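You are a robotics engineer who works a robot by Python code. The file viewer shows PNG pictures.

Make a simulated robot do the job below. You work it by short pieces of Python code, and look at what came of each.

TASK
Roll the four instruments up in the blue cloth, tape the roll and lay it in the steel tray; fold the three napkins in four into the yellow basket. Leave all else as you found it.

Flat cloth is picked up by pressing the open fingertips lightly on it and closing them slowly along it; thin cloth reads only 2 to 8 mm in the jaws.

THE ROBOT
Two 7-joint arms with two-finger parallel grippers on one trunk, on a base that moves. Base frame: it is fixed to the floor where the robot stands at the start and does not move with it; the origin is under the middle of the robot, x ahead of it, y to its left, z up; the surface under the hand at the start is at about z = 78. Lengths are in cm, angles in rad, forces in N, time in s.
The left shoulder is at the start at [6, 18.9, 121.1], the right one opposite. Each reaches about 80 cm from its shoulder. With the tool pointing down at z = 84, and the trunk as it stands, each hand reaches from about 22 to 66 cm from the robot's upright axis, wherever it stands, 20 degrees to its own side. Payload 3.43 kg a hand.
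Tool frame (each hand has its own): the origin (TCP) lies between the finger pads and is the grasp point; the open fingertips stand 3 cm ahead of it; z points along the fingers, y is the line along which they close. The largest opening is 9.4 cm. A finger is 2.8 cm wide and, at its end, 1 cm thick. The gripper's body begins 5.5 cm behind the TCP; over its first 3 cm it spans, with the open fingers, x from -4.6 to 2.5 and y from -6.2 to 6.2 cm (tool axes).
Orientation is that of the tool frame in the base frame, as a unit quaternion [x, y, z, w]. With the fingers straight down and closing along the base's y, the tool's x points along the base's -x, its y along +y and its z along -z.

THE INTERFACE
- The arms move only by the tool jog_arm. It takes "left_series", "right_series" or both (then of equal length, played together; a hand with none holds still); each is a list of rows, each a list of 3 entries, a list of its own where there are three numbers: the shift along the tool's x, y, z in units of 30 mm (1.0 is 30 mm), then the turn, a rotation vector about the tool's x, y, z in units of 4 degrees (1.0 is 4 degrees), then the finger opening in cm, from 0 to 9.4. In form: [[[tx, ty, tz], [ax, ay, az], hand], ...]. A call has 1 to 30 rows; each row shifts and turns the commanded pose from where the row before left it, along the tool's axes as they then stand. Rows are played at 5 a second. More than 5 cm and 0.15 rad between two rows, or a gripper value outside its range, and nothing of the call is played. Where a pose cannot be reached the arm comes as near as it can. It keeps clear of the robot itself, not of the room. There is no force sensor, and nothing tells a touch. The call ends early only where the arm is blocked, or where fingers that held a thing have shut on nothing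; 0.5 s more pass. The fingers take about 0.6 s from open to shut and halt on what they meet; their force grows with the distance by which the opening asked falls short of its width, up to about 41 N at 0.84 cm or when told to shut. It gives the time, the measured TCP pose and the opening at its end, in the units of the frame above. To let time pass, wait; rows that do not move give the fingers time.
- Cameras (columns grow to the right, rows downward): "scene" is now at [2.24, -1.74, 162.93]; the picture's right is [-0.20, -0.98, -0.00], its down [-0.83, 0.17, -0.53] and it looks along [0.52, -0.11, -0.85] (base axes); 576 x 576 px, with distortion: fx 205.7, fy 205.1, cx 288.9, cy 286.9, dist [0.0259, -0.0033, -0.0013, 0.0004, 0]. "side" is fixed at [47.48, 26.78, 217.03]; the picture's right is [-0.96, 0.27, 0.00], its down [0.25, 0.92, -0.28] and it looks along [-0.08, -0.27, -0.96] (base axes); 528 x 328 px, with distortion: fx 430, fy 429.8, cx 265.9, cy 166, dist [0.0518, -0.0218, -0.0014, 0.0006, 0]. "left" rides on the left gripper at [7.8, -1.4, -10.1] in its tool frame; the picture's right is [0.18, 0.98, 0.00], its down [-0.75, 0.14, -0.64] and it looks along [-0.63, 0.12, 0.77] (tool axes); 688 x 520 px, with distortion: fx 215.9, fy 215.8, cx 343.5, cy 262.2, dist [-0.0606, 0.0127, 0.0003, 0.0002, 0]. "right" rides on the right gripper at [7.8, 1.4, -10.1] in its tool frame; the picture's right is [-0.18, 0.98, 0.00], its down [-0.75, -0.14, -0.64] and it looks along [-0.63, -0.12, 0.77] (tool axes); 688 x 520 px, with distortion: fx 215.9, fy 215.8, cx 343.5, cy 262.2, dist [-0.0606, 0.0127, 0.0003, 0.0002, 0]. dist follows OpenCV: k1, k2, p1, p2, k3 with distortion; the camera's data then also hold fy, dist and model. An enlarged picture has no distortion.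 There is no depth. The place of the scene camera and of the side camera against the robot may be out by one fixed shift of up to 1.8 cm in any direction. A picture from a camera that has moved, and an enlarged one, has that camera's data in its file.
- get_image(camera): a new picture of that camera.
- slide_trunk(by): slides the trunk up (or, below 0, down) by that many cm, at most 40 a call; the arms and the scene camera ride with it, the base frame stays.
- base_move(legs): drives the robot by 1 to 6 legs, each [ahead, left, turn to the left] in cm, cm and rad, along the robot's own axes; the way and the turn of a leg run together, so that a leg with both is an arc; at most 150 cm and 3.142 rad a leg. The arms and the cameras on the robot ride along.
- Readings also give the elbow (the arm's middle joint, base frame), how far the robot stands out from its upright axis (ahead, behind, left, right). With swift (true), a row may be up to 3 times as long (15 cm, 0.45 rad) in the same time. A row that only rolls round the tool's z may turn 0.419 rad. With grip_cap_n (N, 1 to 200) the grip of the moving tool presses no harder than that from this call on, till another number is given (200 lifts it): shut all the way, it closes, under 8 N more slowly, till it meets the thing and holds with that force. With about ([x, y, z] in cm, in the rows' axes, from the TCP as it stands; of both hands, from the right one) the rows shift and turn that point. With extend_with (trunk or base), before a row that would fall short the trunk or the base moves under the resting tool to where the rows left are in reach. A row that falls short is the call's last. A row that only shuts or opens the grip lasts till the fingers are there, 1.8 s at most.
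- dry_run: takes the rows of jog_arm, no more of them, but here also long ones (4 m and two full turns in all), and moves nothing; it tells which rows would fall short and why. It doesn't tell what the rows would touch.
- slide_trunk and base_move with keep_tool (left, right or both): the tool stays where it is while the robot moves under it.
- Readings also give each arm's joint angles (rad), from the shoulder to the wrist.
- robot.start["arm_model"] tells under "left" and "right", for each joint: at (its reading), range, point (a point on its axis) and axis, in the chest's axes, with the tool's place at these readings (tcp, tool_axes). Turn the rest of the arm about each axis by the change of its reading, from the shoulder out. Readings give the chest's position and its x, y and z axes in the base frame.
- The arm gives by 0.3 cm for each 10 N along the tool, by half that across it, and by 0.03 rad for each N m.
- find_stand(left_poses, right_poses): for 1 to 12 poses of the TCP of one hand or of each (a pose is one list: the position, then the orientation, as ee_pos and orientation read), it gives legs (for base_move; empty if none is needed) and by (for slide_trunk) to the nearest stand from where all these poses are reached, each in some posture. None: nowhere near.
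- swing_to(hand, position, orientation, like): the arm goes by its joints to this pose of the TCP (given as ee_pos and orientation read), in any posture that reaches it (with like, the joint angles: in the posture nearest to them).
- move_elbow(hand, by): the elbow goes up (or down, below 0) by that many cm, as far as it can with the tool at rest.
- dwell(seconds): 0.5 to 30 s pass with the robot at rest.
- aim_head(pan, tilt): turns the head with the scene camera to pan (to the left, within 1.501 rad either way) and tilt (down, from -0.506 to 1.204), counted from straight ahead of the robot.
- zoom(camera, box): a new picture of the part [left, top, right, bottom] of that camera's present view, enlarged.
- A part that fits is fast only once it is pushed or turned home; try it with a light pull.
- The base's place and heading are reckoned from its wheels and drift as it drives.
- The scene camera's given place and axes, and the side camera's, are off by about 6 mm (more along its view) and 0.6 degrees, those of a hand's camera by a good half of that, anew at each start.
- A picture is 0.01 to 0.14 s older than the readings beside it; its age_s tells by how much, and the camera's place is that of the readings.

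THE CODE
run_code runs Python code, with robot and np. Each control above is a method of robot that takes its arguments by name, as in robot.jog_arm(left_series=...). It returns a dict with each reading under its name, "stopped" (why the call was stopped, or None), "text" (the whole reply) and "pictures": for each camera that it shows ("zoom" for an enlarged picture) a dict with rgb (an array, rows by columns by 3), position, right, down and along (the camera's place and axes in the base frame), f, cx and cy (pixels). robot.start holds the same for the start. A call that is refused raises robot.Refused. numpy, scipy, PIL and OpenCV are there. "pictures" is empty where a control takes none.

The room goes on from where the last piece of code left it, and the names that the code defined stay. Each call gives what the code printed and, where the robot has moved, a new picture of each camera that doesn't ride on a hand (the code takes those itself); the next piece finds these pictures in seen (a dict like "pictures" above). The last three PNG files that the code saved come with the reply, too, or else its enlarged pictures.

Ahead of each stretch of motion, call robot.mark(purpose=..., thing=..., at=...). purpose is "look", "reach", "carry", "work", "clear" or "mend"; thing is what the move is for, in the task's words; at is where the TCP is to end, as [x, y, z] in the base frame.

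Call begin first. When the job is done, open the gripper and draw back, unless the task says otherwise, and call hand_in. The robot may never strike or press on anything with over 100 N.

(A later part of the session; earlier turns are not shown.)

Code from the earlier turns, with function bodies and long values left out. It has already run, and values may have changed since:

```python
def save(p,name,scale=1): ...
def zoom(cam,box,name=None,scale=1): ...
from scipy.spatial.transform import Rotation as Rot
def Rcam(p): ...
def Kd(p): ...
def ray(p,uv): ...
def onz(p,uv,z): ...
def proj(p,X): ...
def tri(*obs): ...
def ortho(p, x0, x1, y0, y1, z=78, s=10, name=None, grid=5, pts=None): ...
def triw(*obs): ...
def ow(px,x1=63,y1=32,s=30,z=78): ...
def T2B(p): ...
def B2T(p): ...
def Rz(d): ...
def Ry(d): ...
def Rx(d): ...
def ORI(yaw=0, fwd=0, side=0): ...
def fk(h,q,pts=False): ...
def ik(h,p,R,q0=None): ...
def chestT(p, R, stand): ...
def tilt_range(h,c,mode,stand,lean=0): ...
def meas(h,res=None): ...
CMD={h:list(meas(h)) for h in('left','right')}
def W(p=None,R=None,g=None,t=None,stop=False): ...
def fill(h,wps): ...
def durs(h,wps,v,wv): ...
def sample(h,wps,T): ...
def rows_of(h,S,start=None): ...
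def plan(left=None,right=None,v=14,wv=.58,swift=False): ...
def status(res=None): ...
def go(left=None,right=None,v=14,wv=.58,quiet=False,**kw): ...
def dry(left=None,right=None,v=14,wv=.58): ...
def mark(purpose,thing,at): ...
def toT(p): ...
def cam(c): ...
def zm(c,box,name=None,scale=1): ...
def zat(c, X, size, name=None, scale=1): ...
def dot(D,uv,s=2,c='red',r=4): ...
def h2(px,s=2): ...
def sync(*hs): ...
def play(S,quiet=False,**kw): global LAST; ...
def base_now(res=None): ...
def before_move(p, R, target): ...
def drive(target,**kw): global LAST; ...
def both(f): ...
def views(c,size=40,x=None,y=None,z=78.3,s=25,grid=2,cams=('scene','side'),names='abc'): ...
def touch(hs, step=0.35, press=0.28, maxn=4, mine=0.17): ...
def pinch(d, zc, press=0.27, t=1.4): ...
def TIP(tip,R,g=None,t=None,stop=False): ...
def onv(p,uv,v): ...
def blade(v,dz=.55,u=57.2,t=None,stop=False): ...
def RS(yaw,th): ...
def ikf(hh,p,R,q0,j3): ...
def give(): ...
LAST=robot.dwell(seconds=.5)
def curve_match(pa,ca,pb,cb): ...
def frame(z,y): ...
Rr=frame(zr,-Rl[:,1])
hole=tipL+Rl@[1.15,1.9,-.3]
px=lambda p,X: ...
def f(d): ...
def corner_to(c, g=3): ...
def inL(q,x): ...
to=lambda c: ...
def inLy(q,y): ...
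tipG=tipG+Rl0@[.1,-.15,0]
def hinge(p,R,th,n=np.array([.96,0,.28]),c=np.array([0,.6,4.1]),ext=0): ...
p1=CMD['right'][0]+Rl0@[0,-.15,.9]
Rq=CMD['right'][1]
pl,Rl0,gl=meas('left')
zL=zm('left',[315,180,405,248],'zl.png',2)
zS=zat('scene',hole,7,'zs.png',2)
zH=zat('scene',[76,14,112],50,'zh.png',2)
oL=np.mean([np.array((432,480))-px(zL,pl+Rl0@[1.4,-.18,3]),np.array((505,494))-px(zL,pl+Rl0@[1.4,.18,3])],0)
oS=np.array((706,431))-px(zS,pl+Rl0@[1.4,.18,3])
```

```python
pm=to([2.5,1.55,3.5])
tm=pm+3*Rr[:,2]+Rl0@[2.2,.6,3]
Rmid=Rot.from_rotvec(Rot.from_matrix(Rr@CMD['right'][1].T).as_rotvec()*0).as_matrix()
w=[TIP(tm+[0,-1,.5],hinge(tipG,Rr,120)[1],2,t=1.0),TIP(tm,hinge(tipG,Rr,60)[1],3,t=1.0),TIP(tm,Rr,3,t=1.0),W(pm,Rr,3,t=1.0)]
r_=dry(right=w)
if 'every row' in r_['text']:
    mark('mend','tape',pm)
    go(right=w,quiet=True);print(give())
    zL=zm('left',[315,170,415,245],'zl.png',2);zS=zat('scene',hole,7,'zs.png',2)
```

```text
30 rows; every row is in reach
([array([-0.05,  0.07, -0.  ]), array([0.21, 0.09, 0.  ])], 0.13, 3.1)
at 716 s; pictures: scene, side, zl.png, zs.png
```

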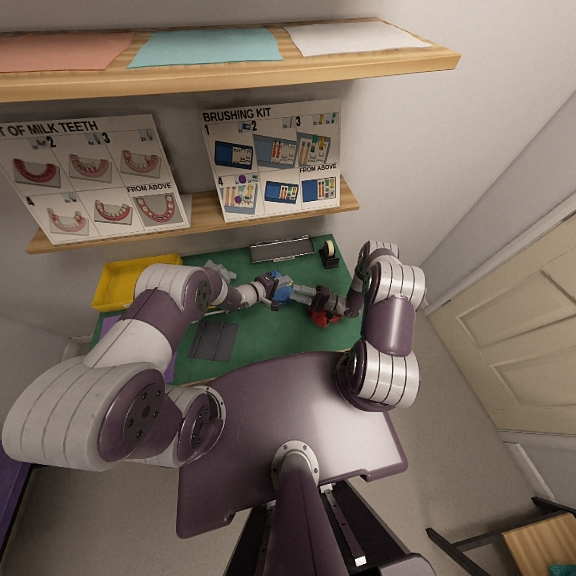

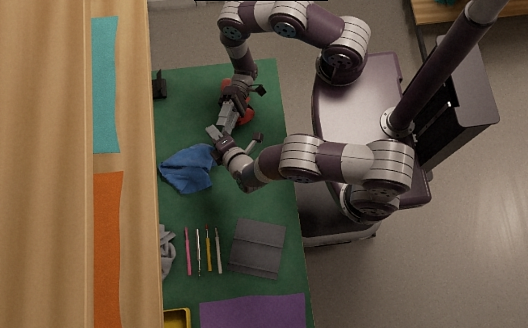

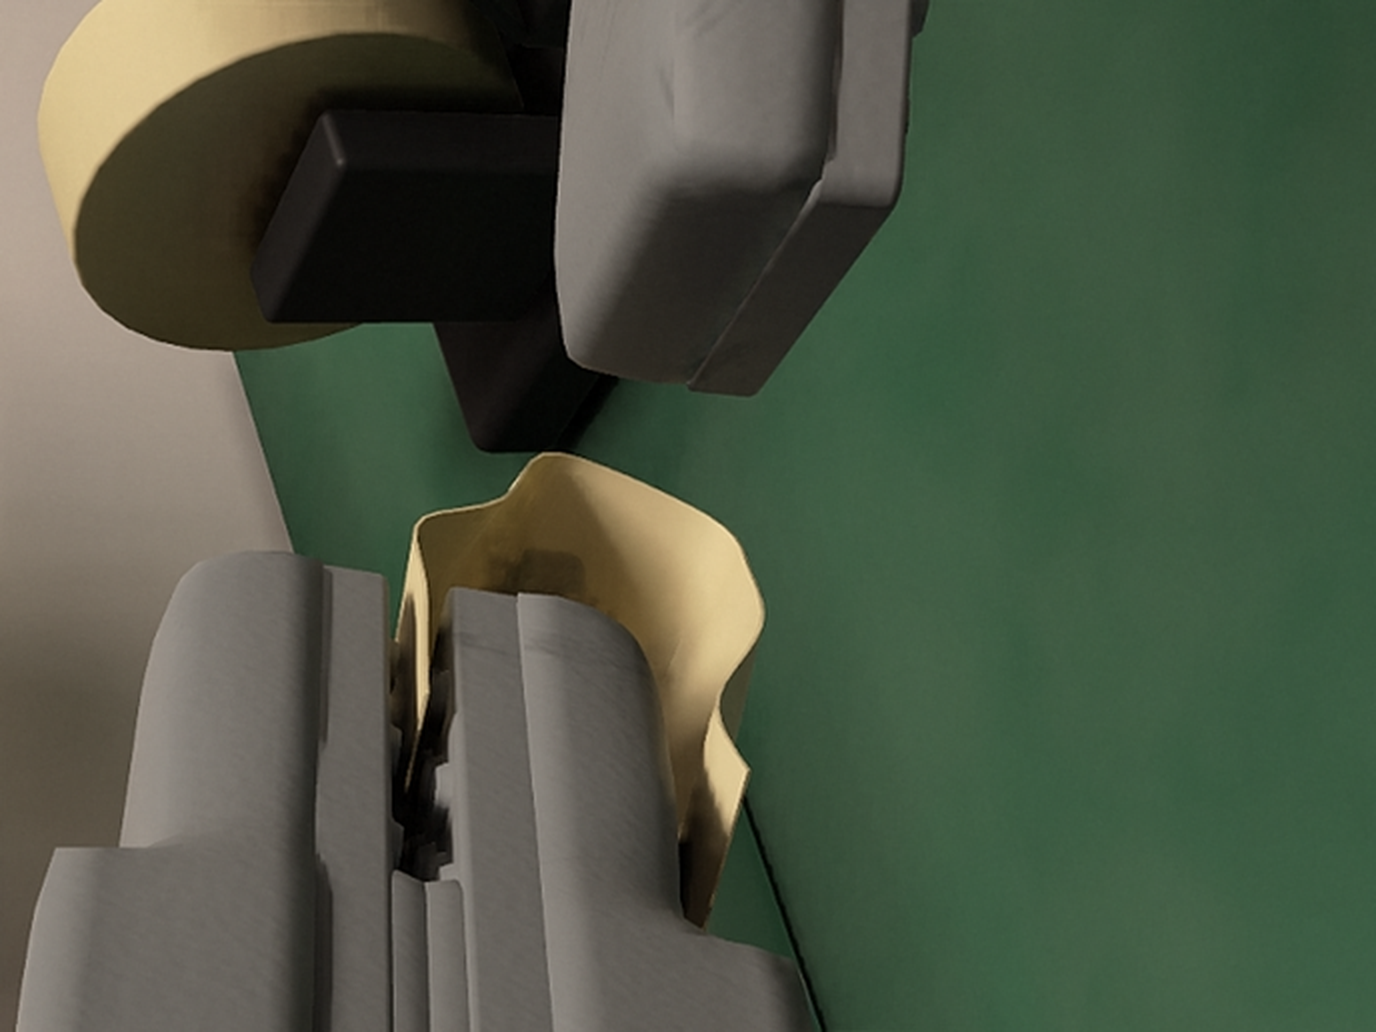

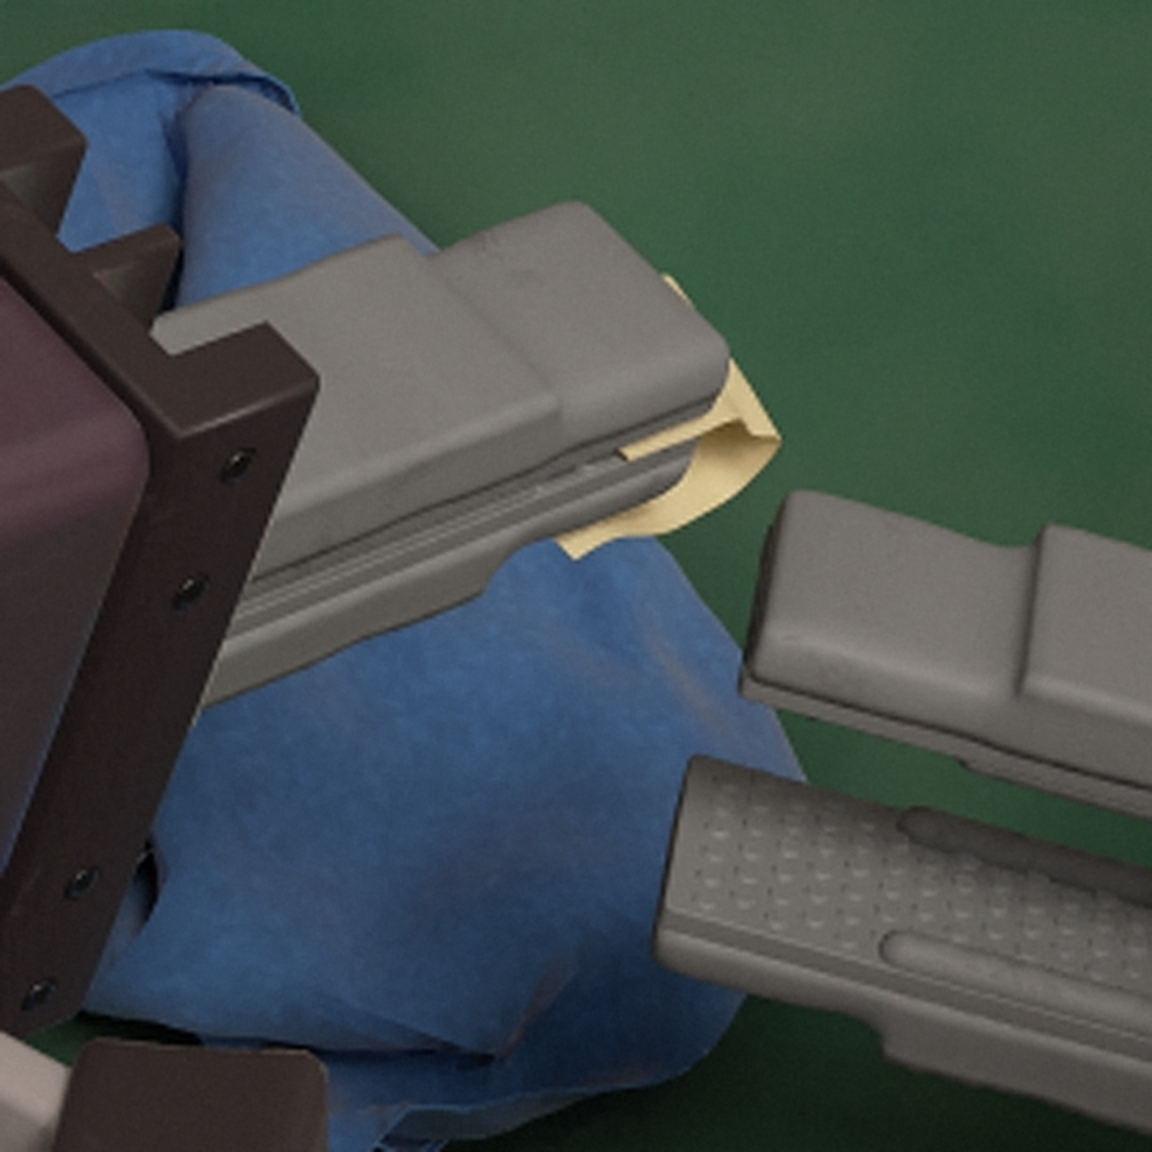

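```python
pl,Rl0,gl=meas('left')
oL=np.mean([np.array((385,575))-px(zL,pl+Rl0@[1.4,-.18,3]),np.array((453,589))-px(zL,pl+Rl0@[1.4,.18,3])],0)
oS=np.array((706,431))-px(zS,pl+Rl0@[1.4,.18,3])
for n,a,b in [('trail',(897,205),(740,692)),('lead',(757,394),(772,537)),('apex',(548,454),(780,437)),('k4',(765,612),(678,528))]:
    X,res=tri((zL,h2(np.array(a)-oL)),(zS,h2(np.array(b)-oS)));print(n,(Rl0.T@(X-pl)).round(2),res)
print(inL((570,355),2.7))
```

```text
trail [4.02 1.42 1.73] [0.01 0.01]
lead [2.2  1.59 4.01] [0.03 0.03]
apex [1.56 0.68 4.32] [0.04 0.04]
k4 [1.47 1.77 3.17] [0. 0.]
[2.7  0.44 2.88]
at 716 s; pictures: none, as the robot has not moved
```

```python
p0=CMD['right'][0].copy();c0=np.array([2.2,1.59,4.01]);yr=Rr[:,1]
to=lambda c,g:p0+Rl0@(np.array(c)-c0)+yr*(3.1-g)/2
go(right=[W(to([2.1,1.52,3.65],1.4),Rr,1.4,t=1.0,stop=True),W(to([.9,1.52,3.62],1.4),Rr,1.4,t=.8,stop=True),W(to([.85,1.75,3.62],.1),Rr,0,t=1.0),W(t=.4)],quiet=True);print(give())
zL=zm('left',[315,170,415,245],'zl.png',2);zS=zat('scene',hole,7,'zs.png',1)
```

```text
([array([-0.06,  0.12,  0.04]), array([ 0.15,  0.04, -0.04])], 0.13, 0.03)
at 720 s; pictures: scene, side, zl.png, zs.png
```

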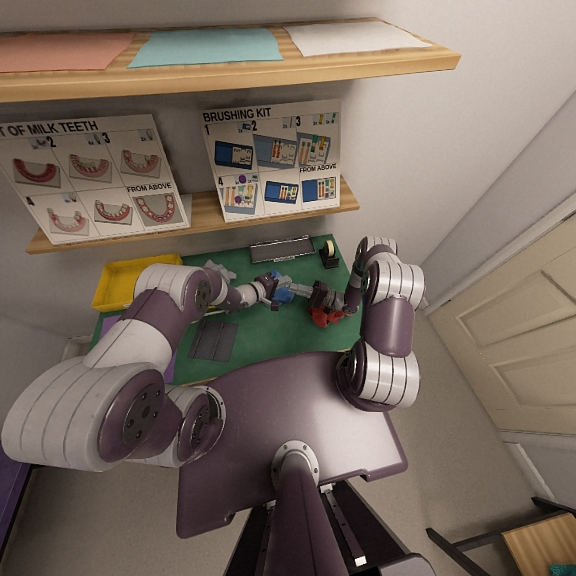

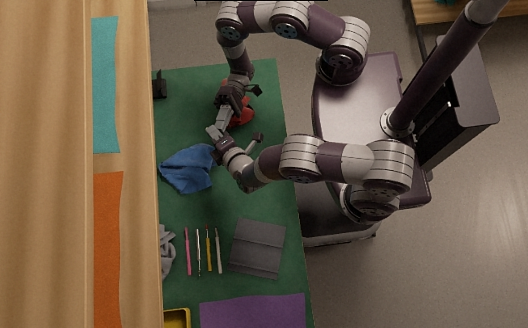

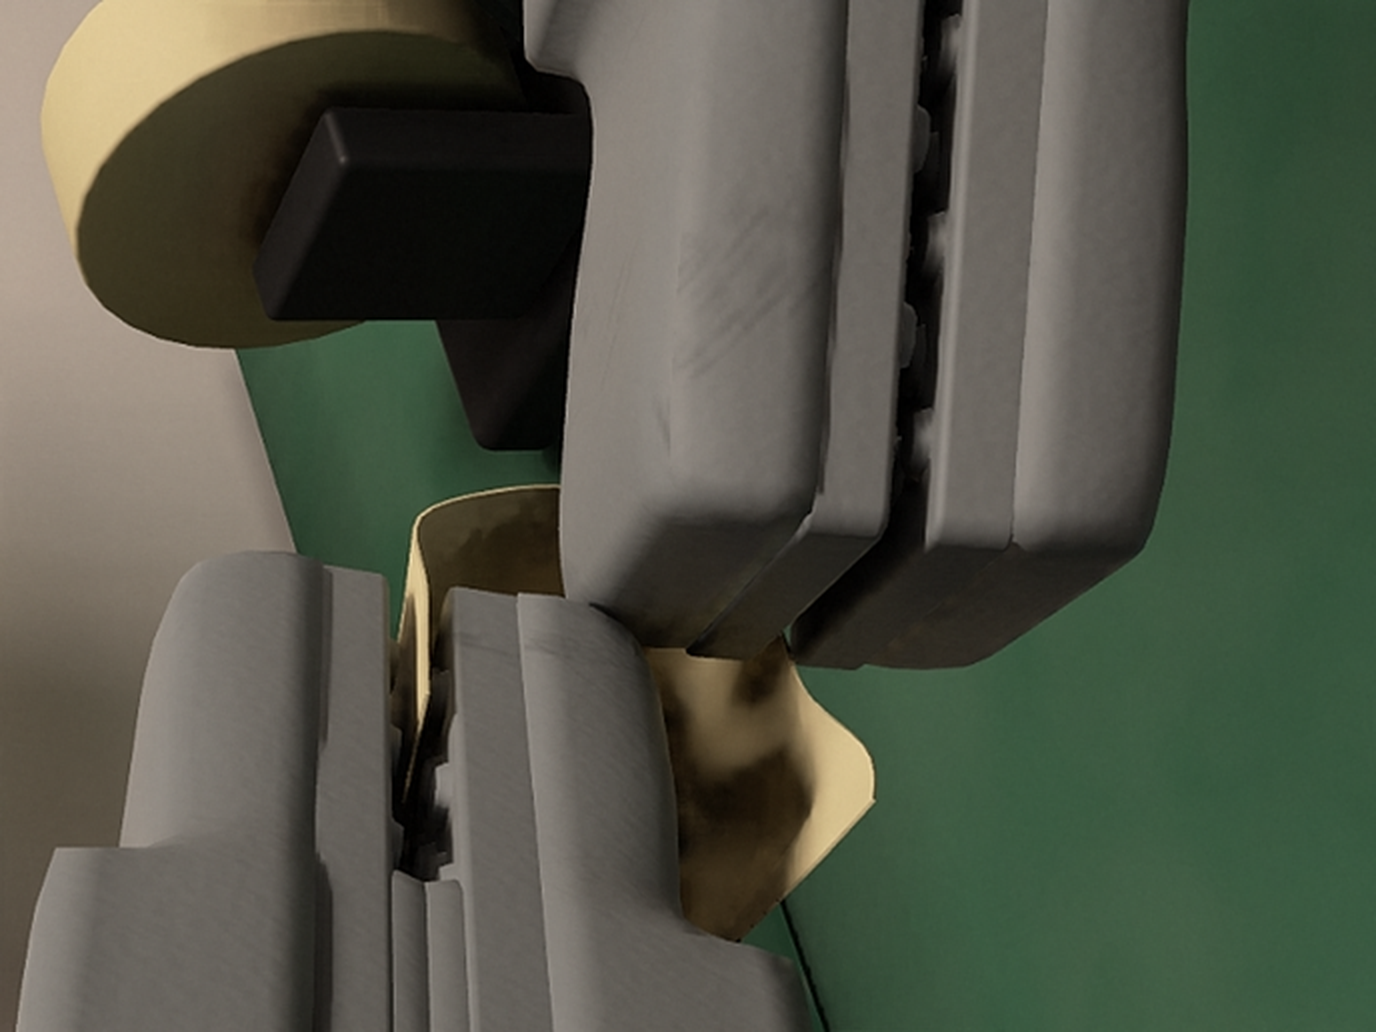

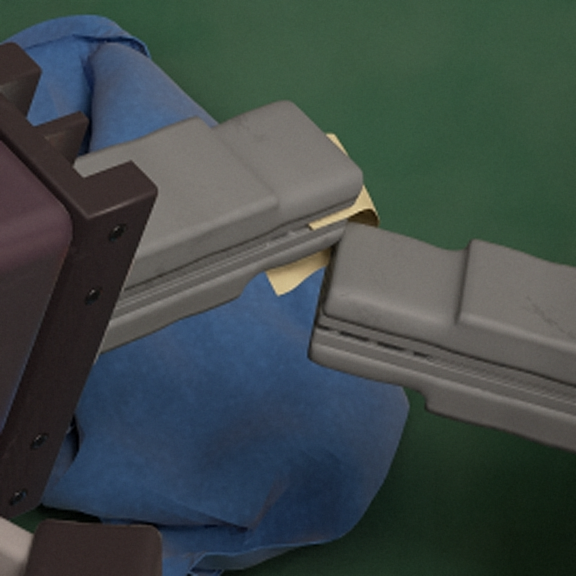

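```python
pg=CMD['right'][0].copy();Pp=np.array([1.2,1.8,3.6]);Pw=pg+Rl0@(Pp-np.array([.85,1.75,3.62]))+Rr@[-1.4,0,3]
def swing(th,P):
    Q=Rl0@Rot.from_rotvec(np.array([1,0,0])*np.radians(th)).as_matrix()@Rl0.T
    return Pw+Rl0@(np.array(P)-Pp)+Q@(pg-Pw),Q@Rr
w=[W(*swing(25,[1.2,2.1,4.0]),0,t=.8),W(*swing(60,[1.2,2.0,4.7]),0,t=1.0)]
r_=dry(right=w+[W(*swing(100,[1.2,1.5,5.3]),0,t=1.0),W(*swing(135,[1.2,.8,5.7]),0,t=1.0)])
go(right=w,quiet=True);print(give())
zL=zm('left',[305,160,425,250],'zl.png',2);zS=zat('scene',hole,9,'zs.png',1)
```

```text
19 rows; every row is in reach
([array([-0.07,  0.11,  0.01]), array([0.21, 0.14, 0.01])], 0.13, 0.0)
at 723 s; pictures: scene, side, zl.png, zs.png
```

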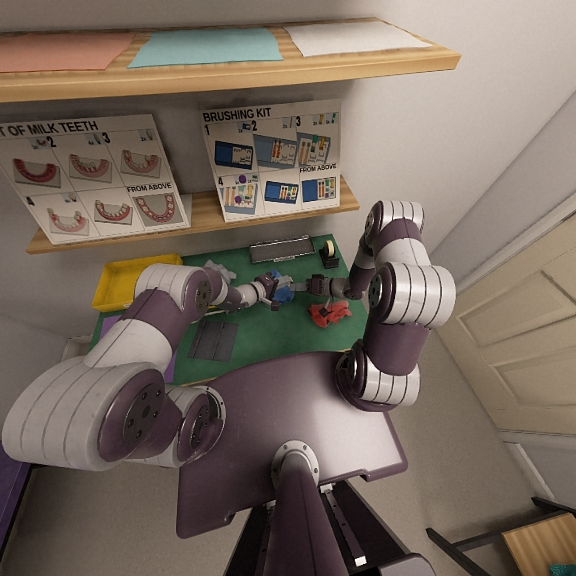

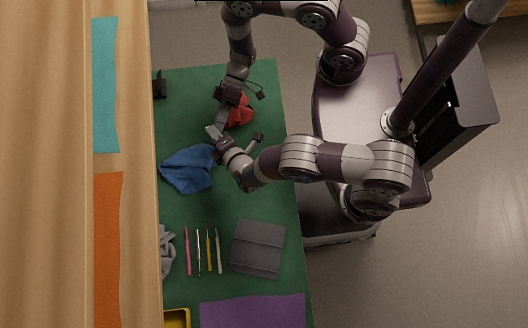

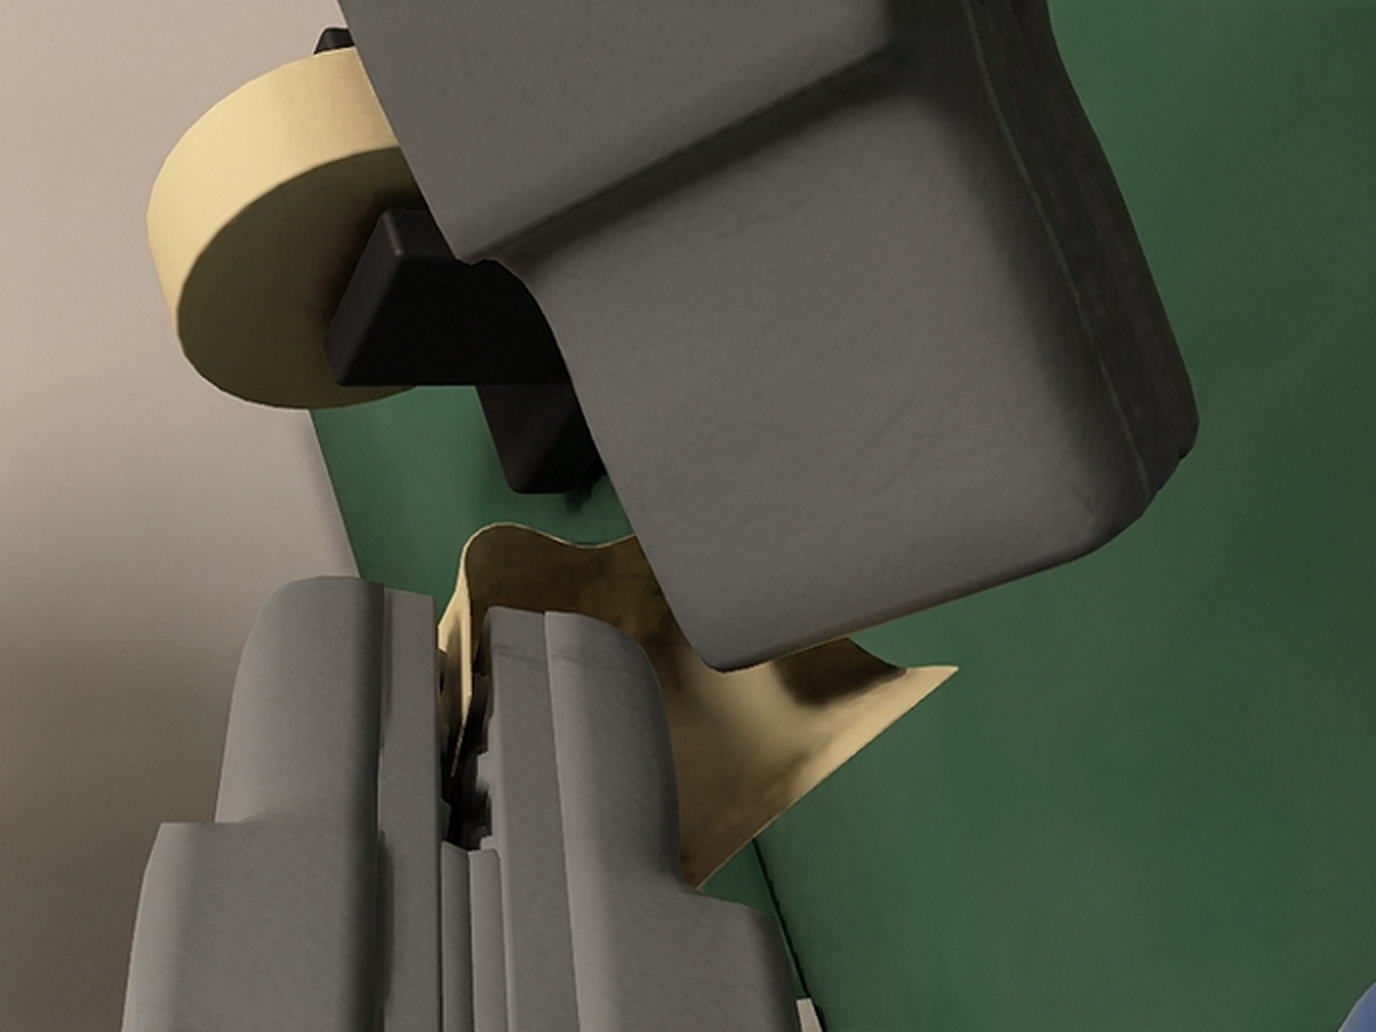

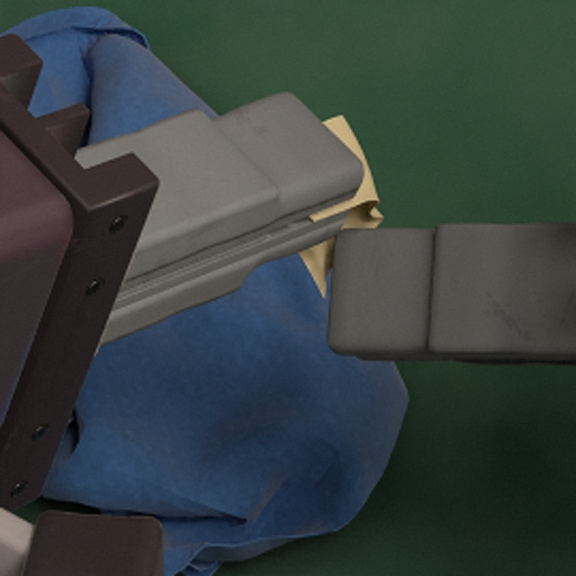

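```python
w=[W(*swing(100,[1.2,1.6,5.4]),0,t=1.0),W(*swing(135,[1.2,.9,5.8]),0,t=1.0)]
go(right=w);print(give())
zL=zm('left',[295,140,435,245],'zl.png',2);zS=zat('scene',hole+[.5,-1,0],10,'zs.png',1);zR=zm('right',[280,170,420,275],'zr.png',2)
```

```text
STOPPED rows 0 11 stopped in row 11 (right hand): the held thing left the tool; the commanded pose is now the measured one []
l p [ 52.66 -11.46 100.23] err [-0.05  0.12  0.01] aerr 0.004 g 0.13 q [-0.33  0.11  1.46  1.25  2.24  0.94 -1.3 ] elb [ 33.   9. 133.]
r p [ 51.59 -17.16  98.27] err [ 0.17  0.12 -0.06] aerr 0.007 g 0.0 q [-0.22  0.07  1.25  1.88  0.12 -1.01 -0.51] elb [ 33. -19. 137.]
t 729.9 stopped stopped in row 11 (right hand): the held thing left the tool; the commanded pose is now the measured one base [9.28, -6.06, -0.132] chest [9.5, -5.84, 120.9]
Traceback (most recent call last):
  File "code219", line 2, in <module>
    go(right=w);print(give())
    ~~^^^^^^^^^
  File "code11", line 82, in go
    return play(plan(left,right,v,wv,kw.get('swift',False)),quiet,**kw)
  File "code24", line 12, in play
    raise RuntimeError('stopped')
RuntimeError: stopped
at 730 s; pictures: scene, side
```

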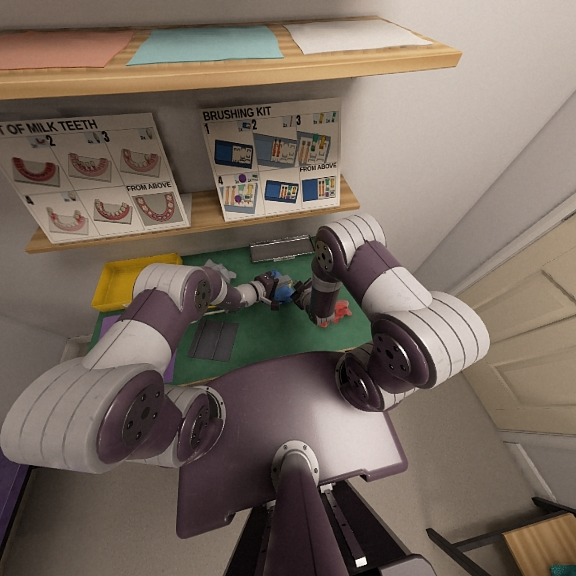

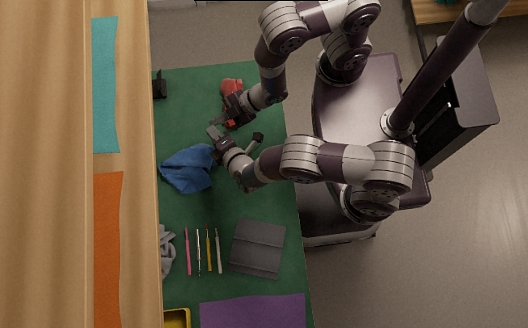

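```python
CMD['right'][2]=0
zL=zm('left',[295,140,435,245],'zl.png',2);zS=zat('scene',hole+[.5,-1,0],10,'zs.png',2);zR=zm('right',[280,170,420,275],'zr.png',2)
```

```text
at 730 s; pictures: zl.png, zs.png, zr.png
```

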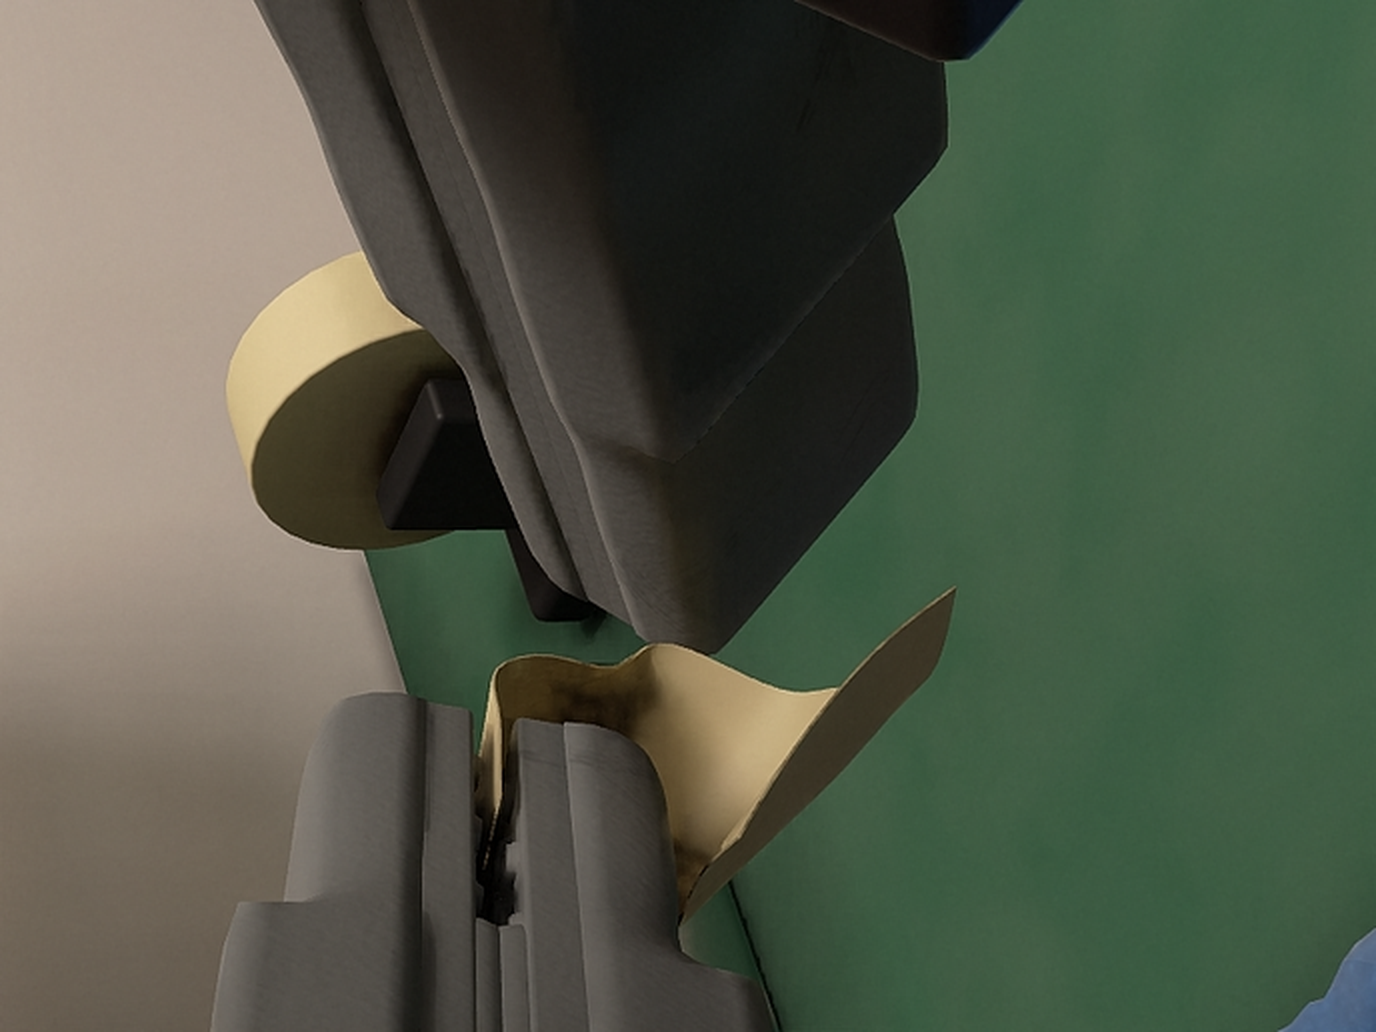

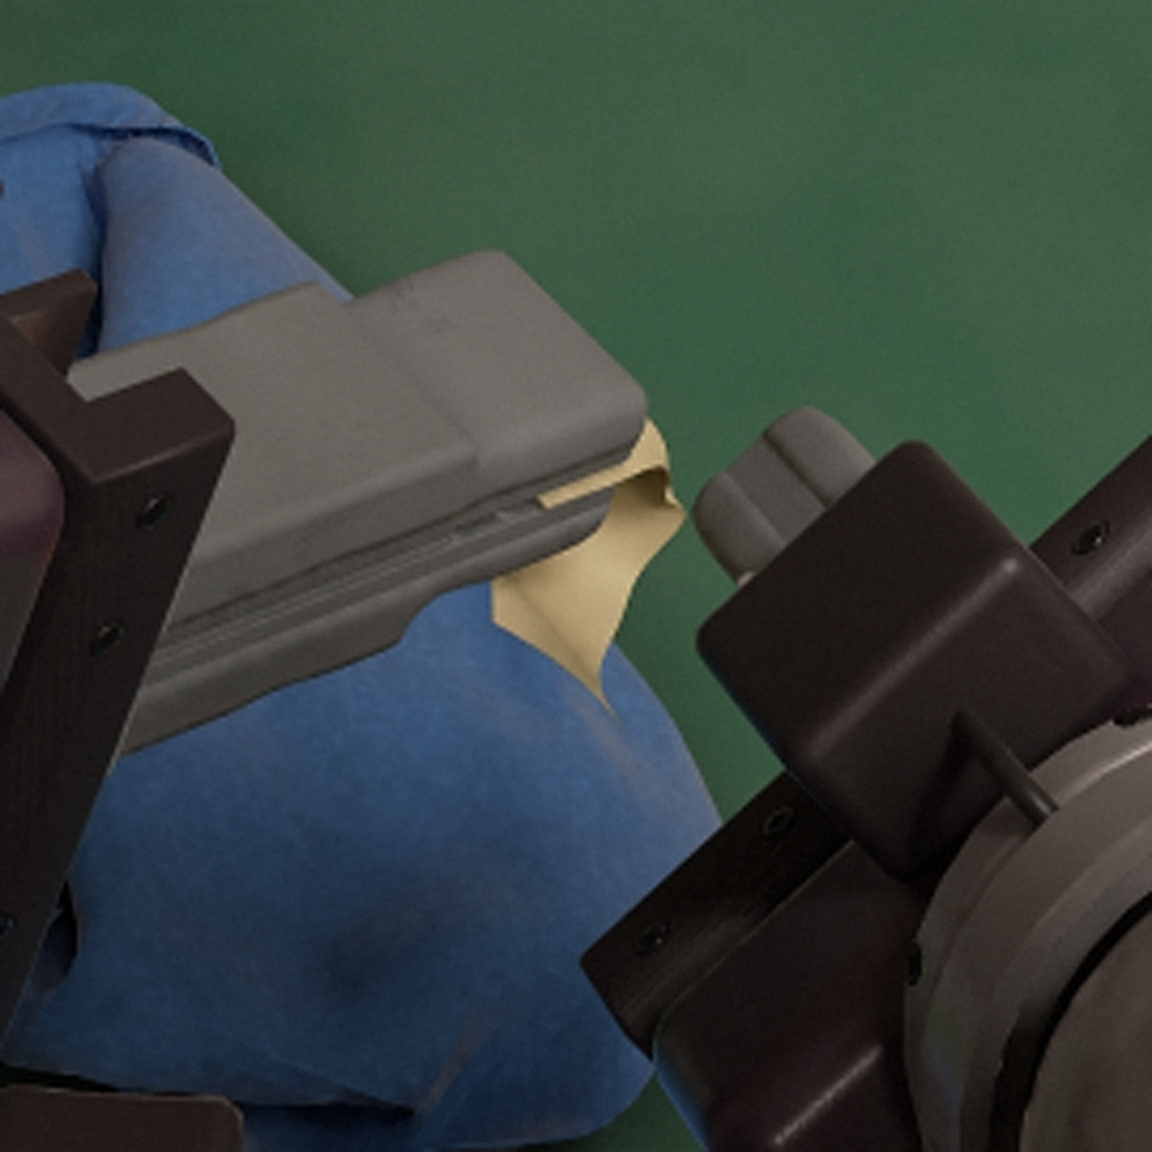

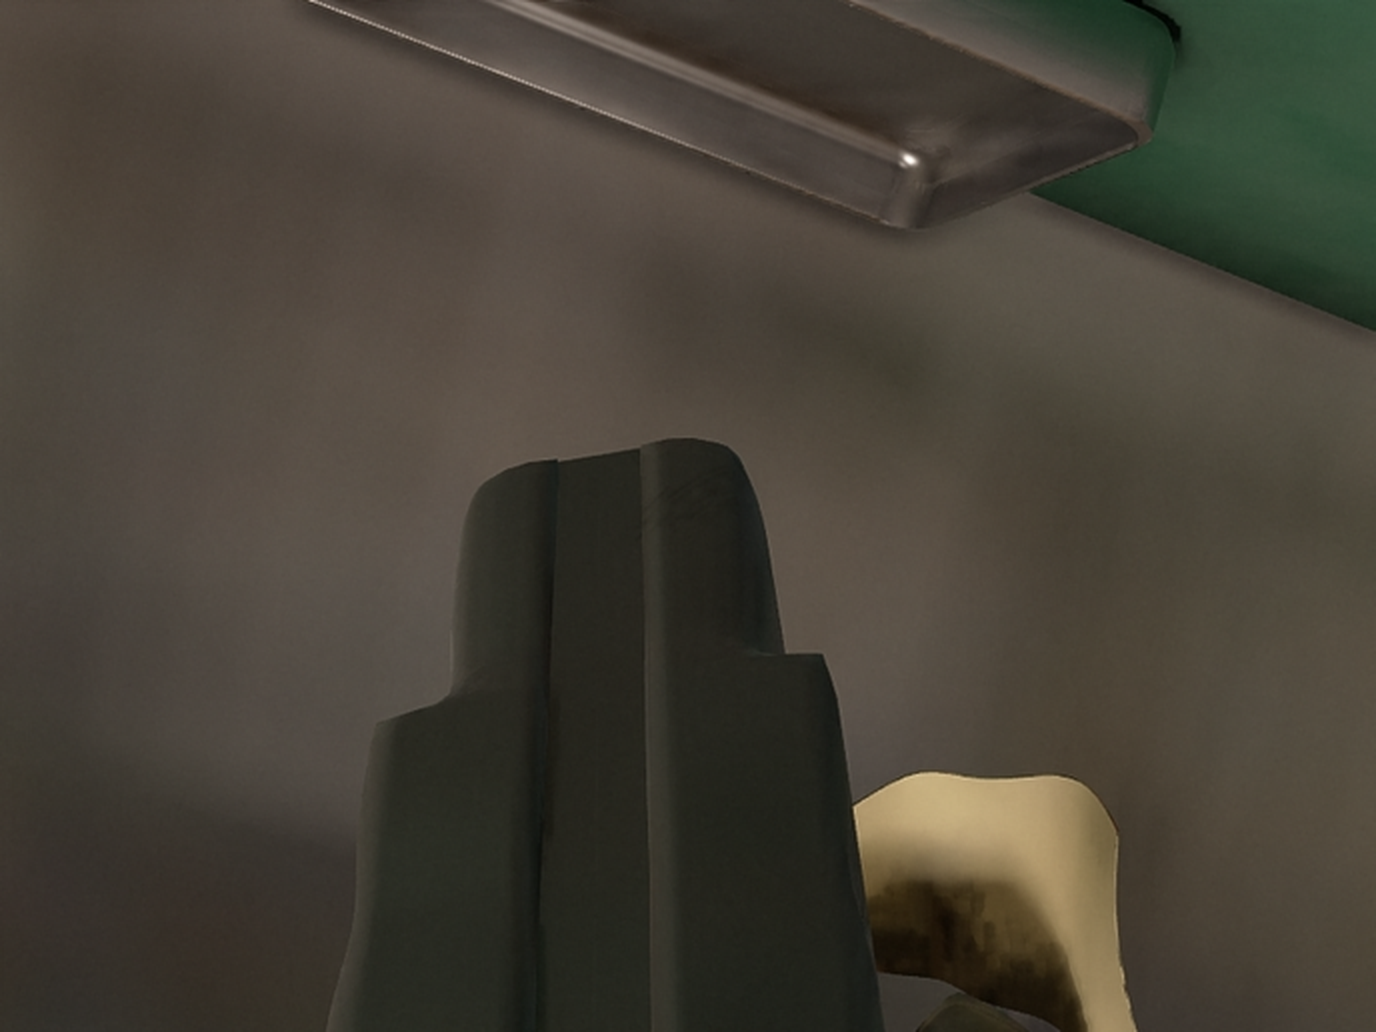

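```python
pl,Rl0,gl=meas('left')
oL=np.mean([np.array((471,711))-px(zL,pl+Rl0@[1.4,-.18,3]),np.array((518,719))-px(zL,pl+Rl0@[1.4,.18,3])],0)
oS=np.array((612,482))-px(zS,pl+Rl0@[1.4,.18,3])
def cm(a,cb):
    cb=np.array(cb,float);d=np.vstack([np.linspace(cb[i],cb[i+1],30) for i in range(len(cb)-1)])
    X,res=min((tri((zL,h2(np.array(a)-oL)),(zS,h2(b-oS))) for b in d),key=lambda x:x[1][0]);return (Rl0.T@(X-pl)).round(2),res[0]
for n,a,b in [('corner',(955,588),(618,722)),('apex',(660,645),(685,515)),('e',(735,848),(493,622))]:
    X,res=tri((zL,h2(np.array(a)-oL)),(zS,h2(np.array(b)-oS)));print(n,(Rl0.T@(X-pl)).round(2),res)
for a in [(890,640),(835,692),(790,750),(735,840)]: print('end edge',a,cm(a,[(618,722),(570,678),(493,622),(492,582)]))
for a in [(730,668),(790,690),(945,640)]: print('side edge',a,cm(a,[(685,515),(640,575),(603,660),(603,695),(618,722)]))
```

```text
corner [2.79 2.86 3.08] [0.04 0.04]
apex [1.39 1.34 4.72] [0.02 0.02]
e [1.64 1.51 1.39] [0.07 0.07]
end edge (890, 640) (array([2.6 , 2.41, 2.6 ]), np.float64(0.01))
end edge (835, 692) (array([2.37, 2.05, 2.19]), np.float64(0.01))
end edge (790, 750) (array([2.1 , 1.77, 1.81]), np.float64(0.01))
end edge (735, 840) (array([1.51, 1.54, 1.59]), np.float64(0.0))
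side edge (730, 668) (array([1.1 , 2.01, 5.13]), np.float64(0.0))
side edge (790, 690) (array([1.05, 2.51, 5.03]), np.float64(0.0))
side edge (945, 640) (array([2.37, 3.01, 3.33]), np.float64(0.0))
at 730 s; pictures: none, as the robot has not moved
```

```python
def offs(pr_,d): return pr_[0]+Rl0@np.array(d),pr_[1]
w=[W(*offs(swing(100,[1.2,1.6,5.4]),[2.8,0,1.2]),1,t=1.0),W(*offs(swing(50,[1.2,2.0,4.5]),[3.4,0,1.4]),2,t=1.0),W(to([3.6,1.45,4.9],2.0),Rr,2.0,t=1.2),W(to([1.0,1.45,3.55],2.0),Rr,2.0,t=1.2)]
r_=dry(right=w)
if 'every row' in r_['text']:
    go(right=w[:3],quiet=True)
    zL=zm('left',[295,130,445,243],'zl.png',2);zS=zat('scene',hole+[-1,-1,0],10,'zs.png',2);status()
```

```text
24 rows; every row is in reach
l p [ 52.66 -11.51 100.22] err [-0.05  0.07 -0.  ] aerr 0.003 g 0.13 q [-0.33  0.11  1.46  1.25  2.24  0.94 -1.3 ] elb [ 33.   9. 133.]
r p [ 48.98 -18.72  96.48] err [ 0.01 -0.08  0.03] aerr 0.007 g 2.11 q [ 0.51  1.17  0.65  1.48 -1.71 -1.75  1.74] elb [ 42. -37. 120.]
t 733.9 stopped None base [9.28, -6.06, -0.132] chest [9.54, -5.92, 120.89]
at 734 s; pictures: scene, side, zl.png, zs.png
```

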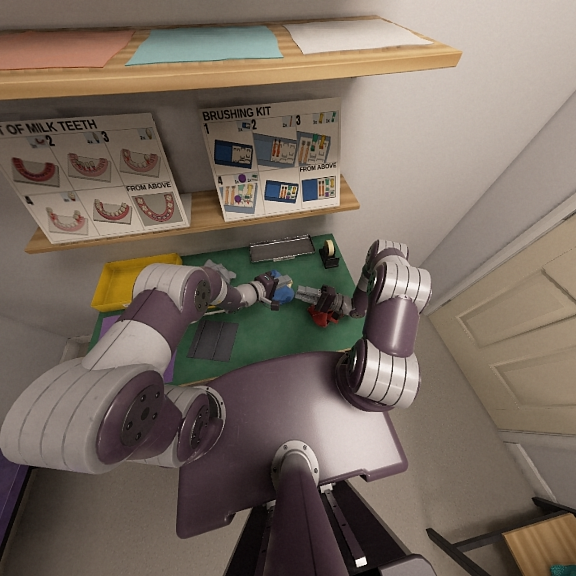

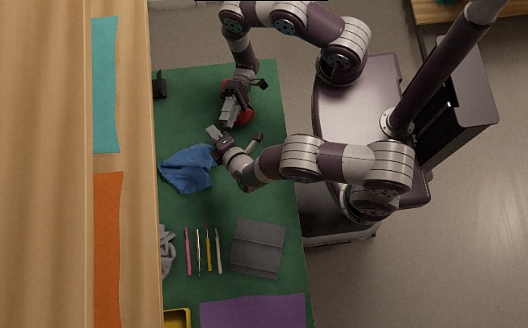

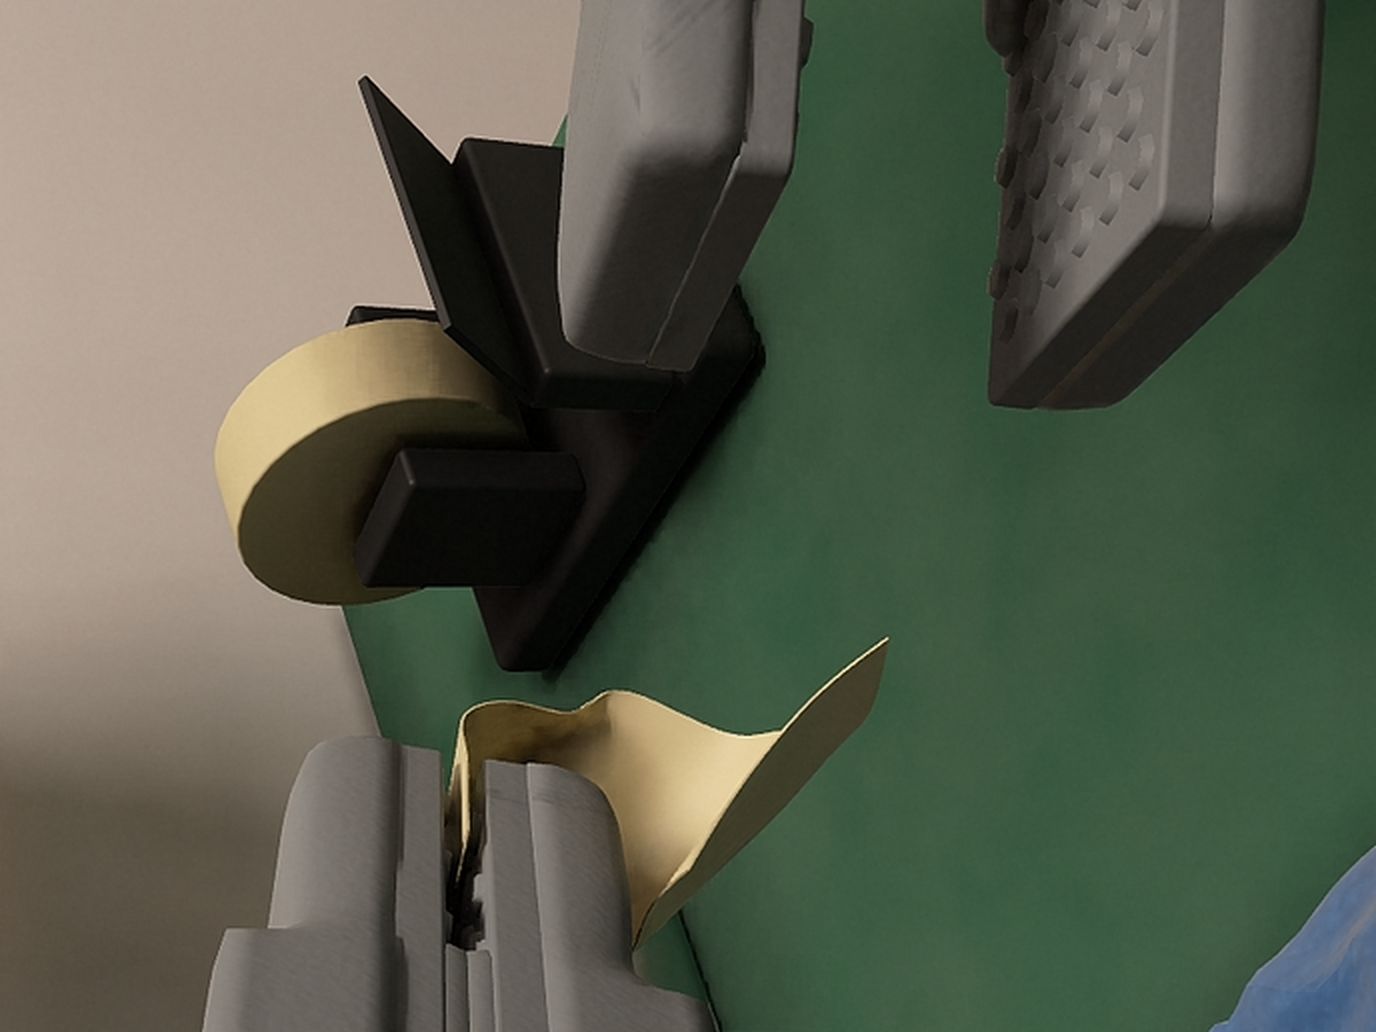

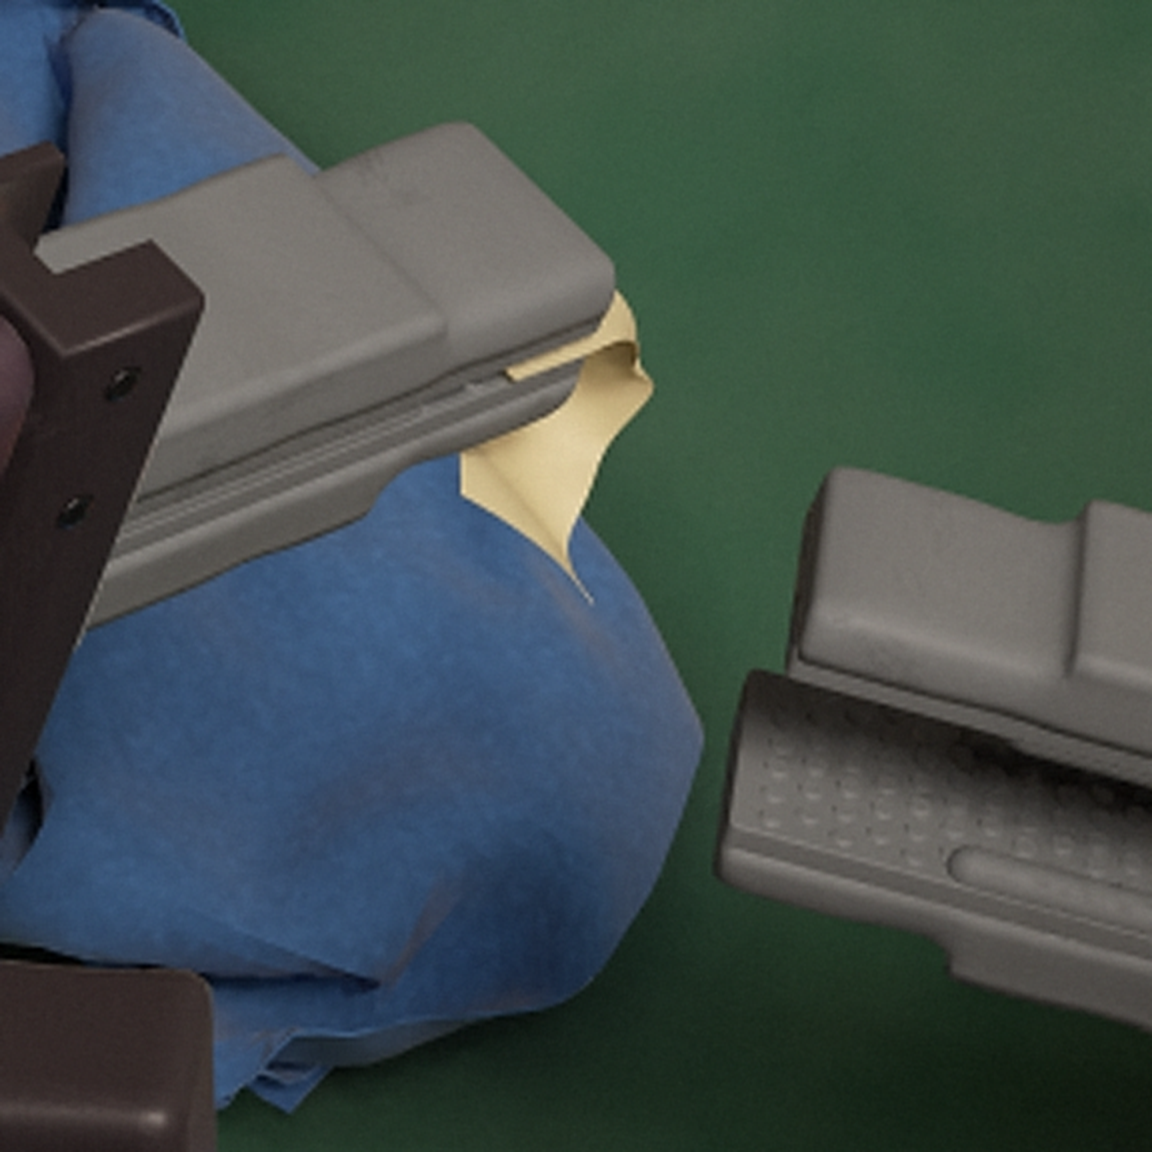

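```python
pl,Rl0,gl=meas('left')
oL=np.mean([np.array((441,753))-px(zL,pl+Rl0@[1.4,-.18,3]),np.array((486,760))-px(zL,pl+Rl0@[1.4,.18,3])],0)
oS=np.array((581,354))-px(zS,pl+Rl0@[1.4,.18,3])
Q={}
for n,a,b in [('up trail',(788,178),(788,672)),('low trail',(1162,222),(722,830)),('low lead',(990,404),(750,672)),('corner',(888,638),(592,603))]:
    X,res=tri((zL,h2(np.array(a)-oL)),(zS,h2(np.array(b)-oS)));Q[n]=Rl0.T@(X-pl);print(n,Q[n].round(2),res)
print('up lead',(Q['up trail']+Q['low lead']-Q['low trail']).round(2))
```

```text
up trail [5.66 1.18 2.86] [0.04 0.04]
low trail [5.88 3.49 2.68] [0.05 0.05]
low lead [4.12 3.59 4.85] [0.02 0.02]
corner [2.89 2.84 3.01] [0.01 0.01]
up lead [3.89 1.27 5.03]
at 734 s; pictures: none, as the robot has not moved
```

```python
pg=CMD['right'][0]+Rl0@(np.array([1.05,1.38,3.45])-[3.89,1.27,5.03])
mark('mend','tape',pg)
go(right=[W(pg,Rr,2.0,t=1.0,stop=True),W(pg,Rr,0,t=.8),W(t=.4)],quiet=True);print(give())
Pp=np.array([2.85,2.5,3.0]);Pw=pg+Rr@[-1.4,0,3]+Rl0@(Pp-[1.05,2.53,3.45])
nn=np.array([.94,0,.346]);nn/=np.linalg.norm(nn)
def swing(th,P):
    Q=Rl0@Rot.from_rotvec(nn*np.radians(th)).as_matrix()@Rl0.T
    return Pw+Rl0@(np.array(P)-Pp)+Q@(pg-Pw),Q@Rr
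w=[W(*swing(*a_),0,t=1.0) for a_ in [(40,[2.7,3.5,4.1]),(88,[2.2,3.3,5.8]),(135,[1.8,2.0,7.2]),(178,[1.5,0,7.7])]]
if LAST['right_grip_width']>.08 and 'every row' in dry(right=w)['text']:
    go(right=w);print(give())
zL=zm('left',[280,110,440,230],'zl.png',2);zS=zat('scene',hole+[1,-3,0],13,'zs.png',1)
```

```text
([array([-0.05,  0.08,  0.01]), array([-0.02, -0.06,  0.01])], 0.13, 0.13)
24 rows; every row is in reach
l p [ 52.67 -11.47 100.22] err [-0.05  0.11 -0.  ] aerr 0.003 g 0.13 q [-0.33  0.11  1.46  1.25  2.25  0.94 -1.3 ] elb [ 33.   9. 133.]
r p [ 53.22 -19.05  97.59] err [-0.11 -0.01 -0.01] aerr 0.003 g 0.13 q [ 0.26  0.67  1.33  1.39 -0.75 -1.82 -1.29] elb [ 38. -29. 124.]
t 746.8 stopped None base [9.28, -6.06, -0.132] chest [9.52, -5.87, 120.89]
([array([-0.05,  0.11, -0.  ]), array([-0.11, -0.01, -0.01])], 0.13, 0.13)
at 747 s; pictures: scene, side, zl.png, zs.png
```

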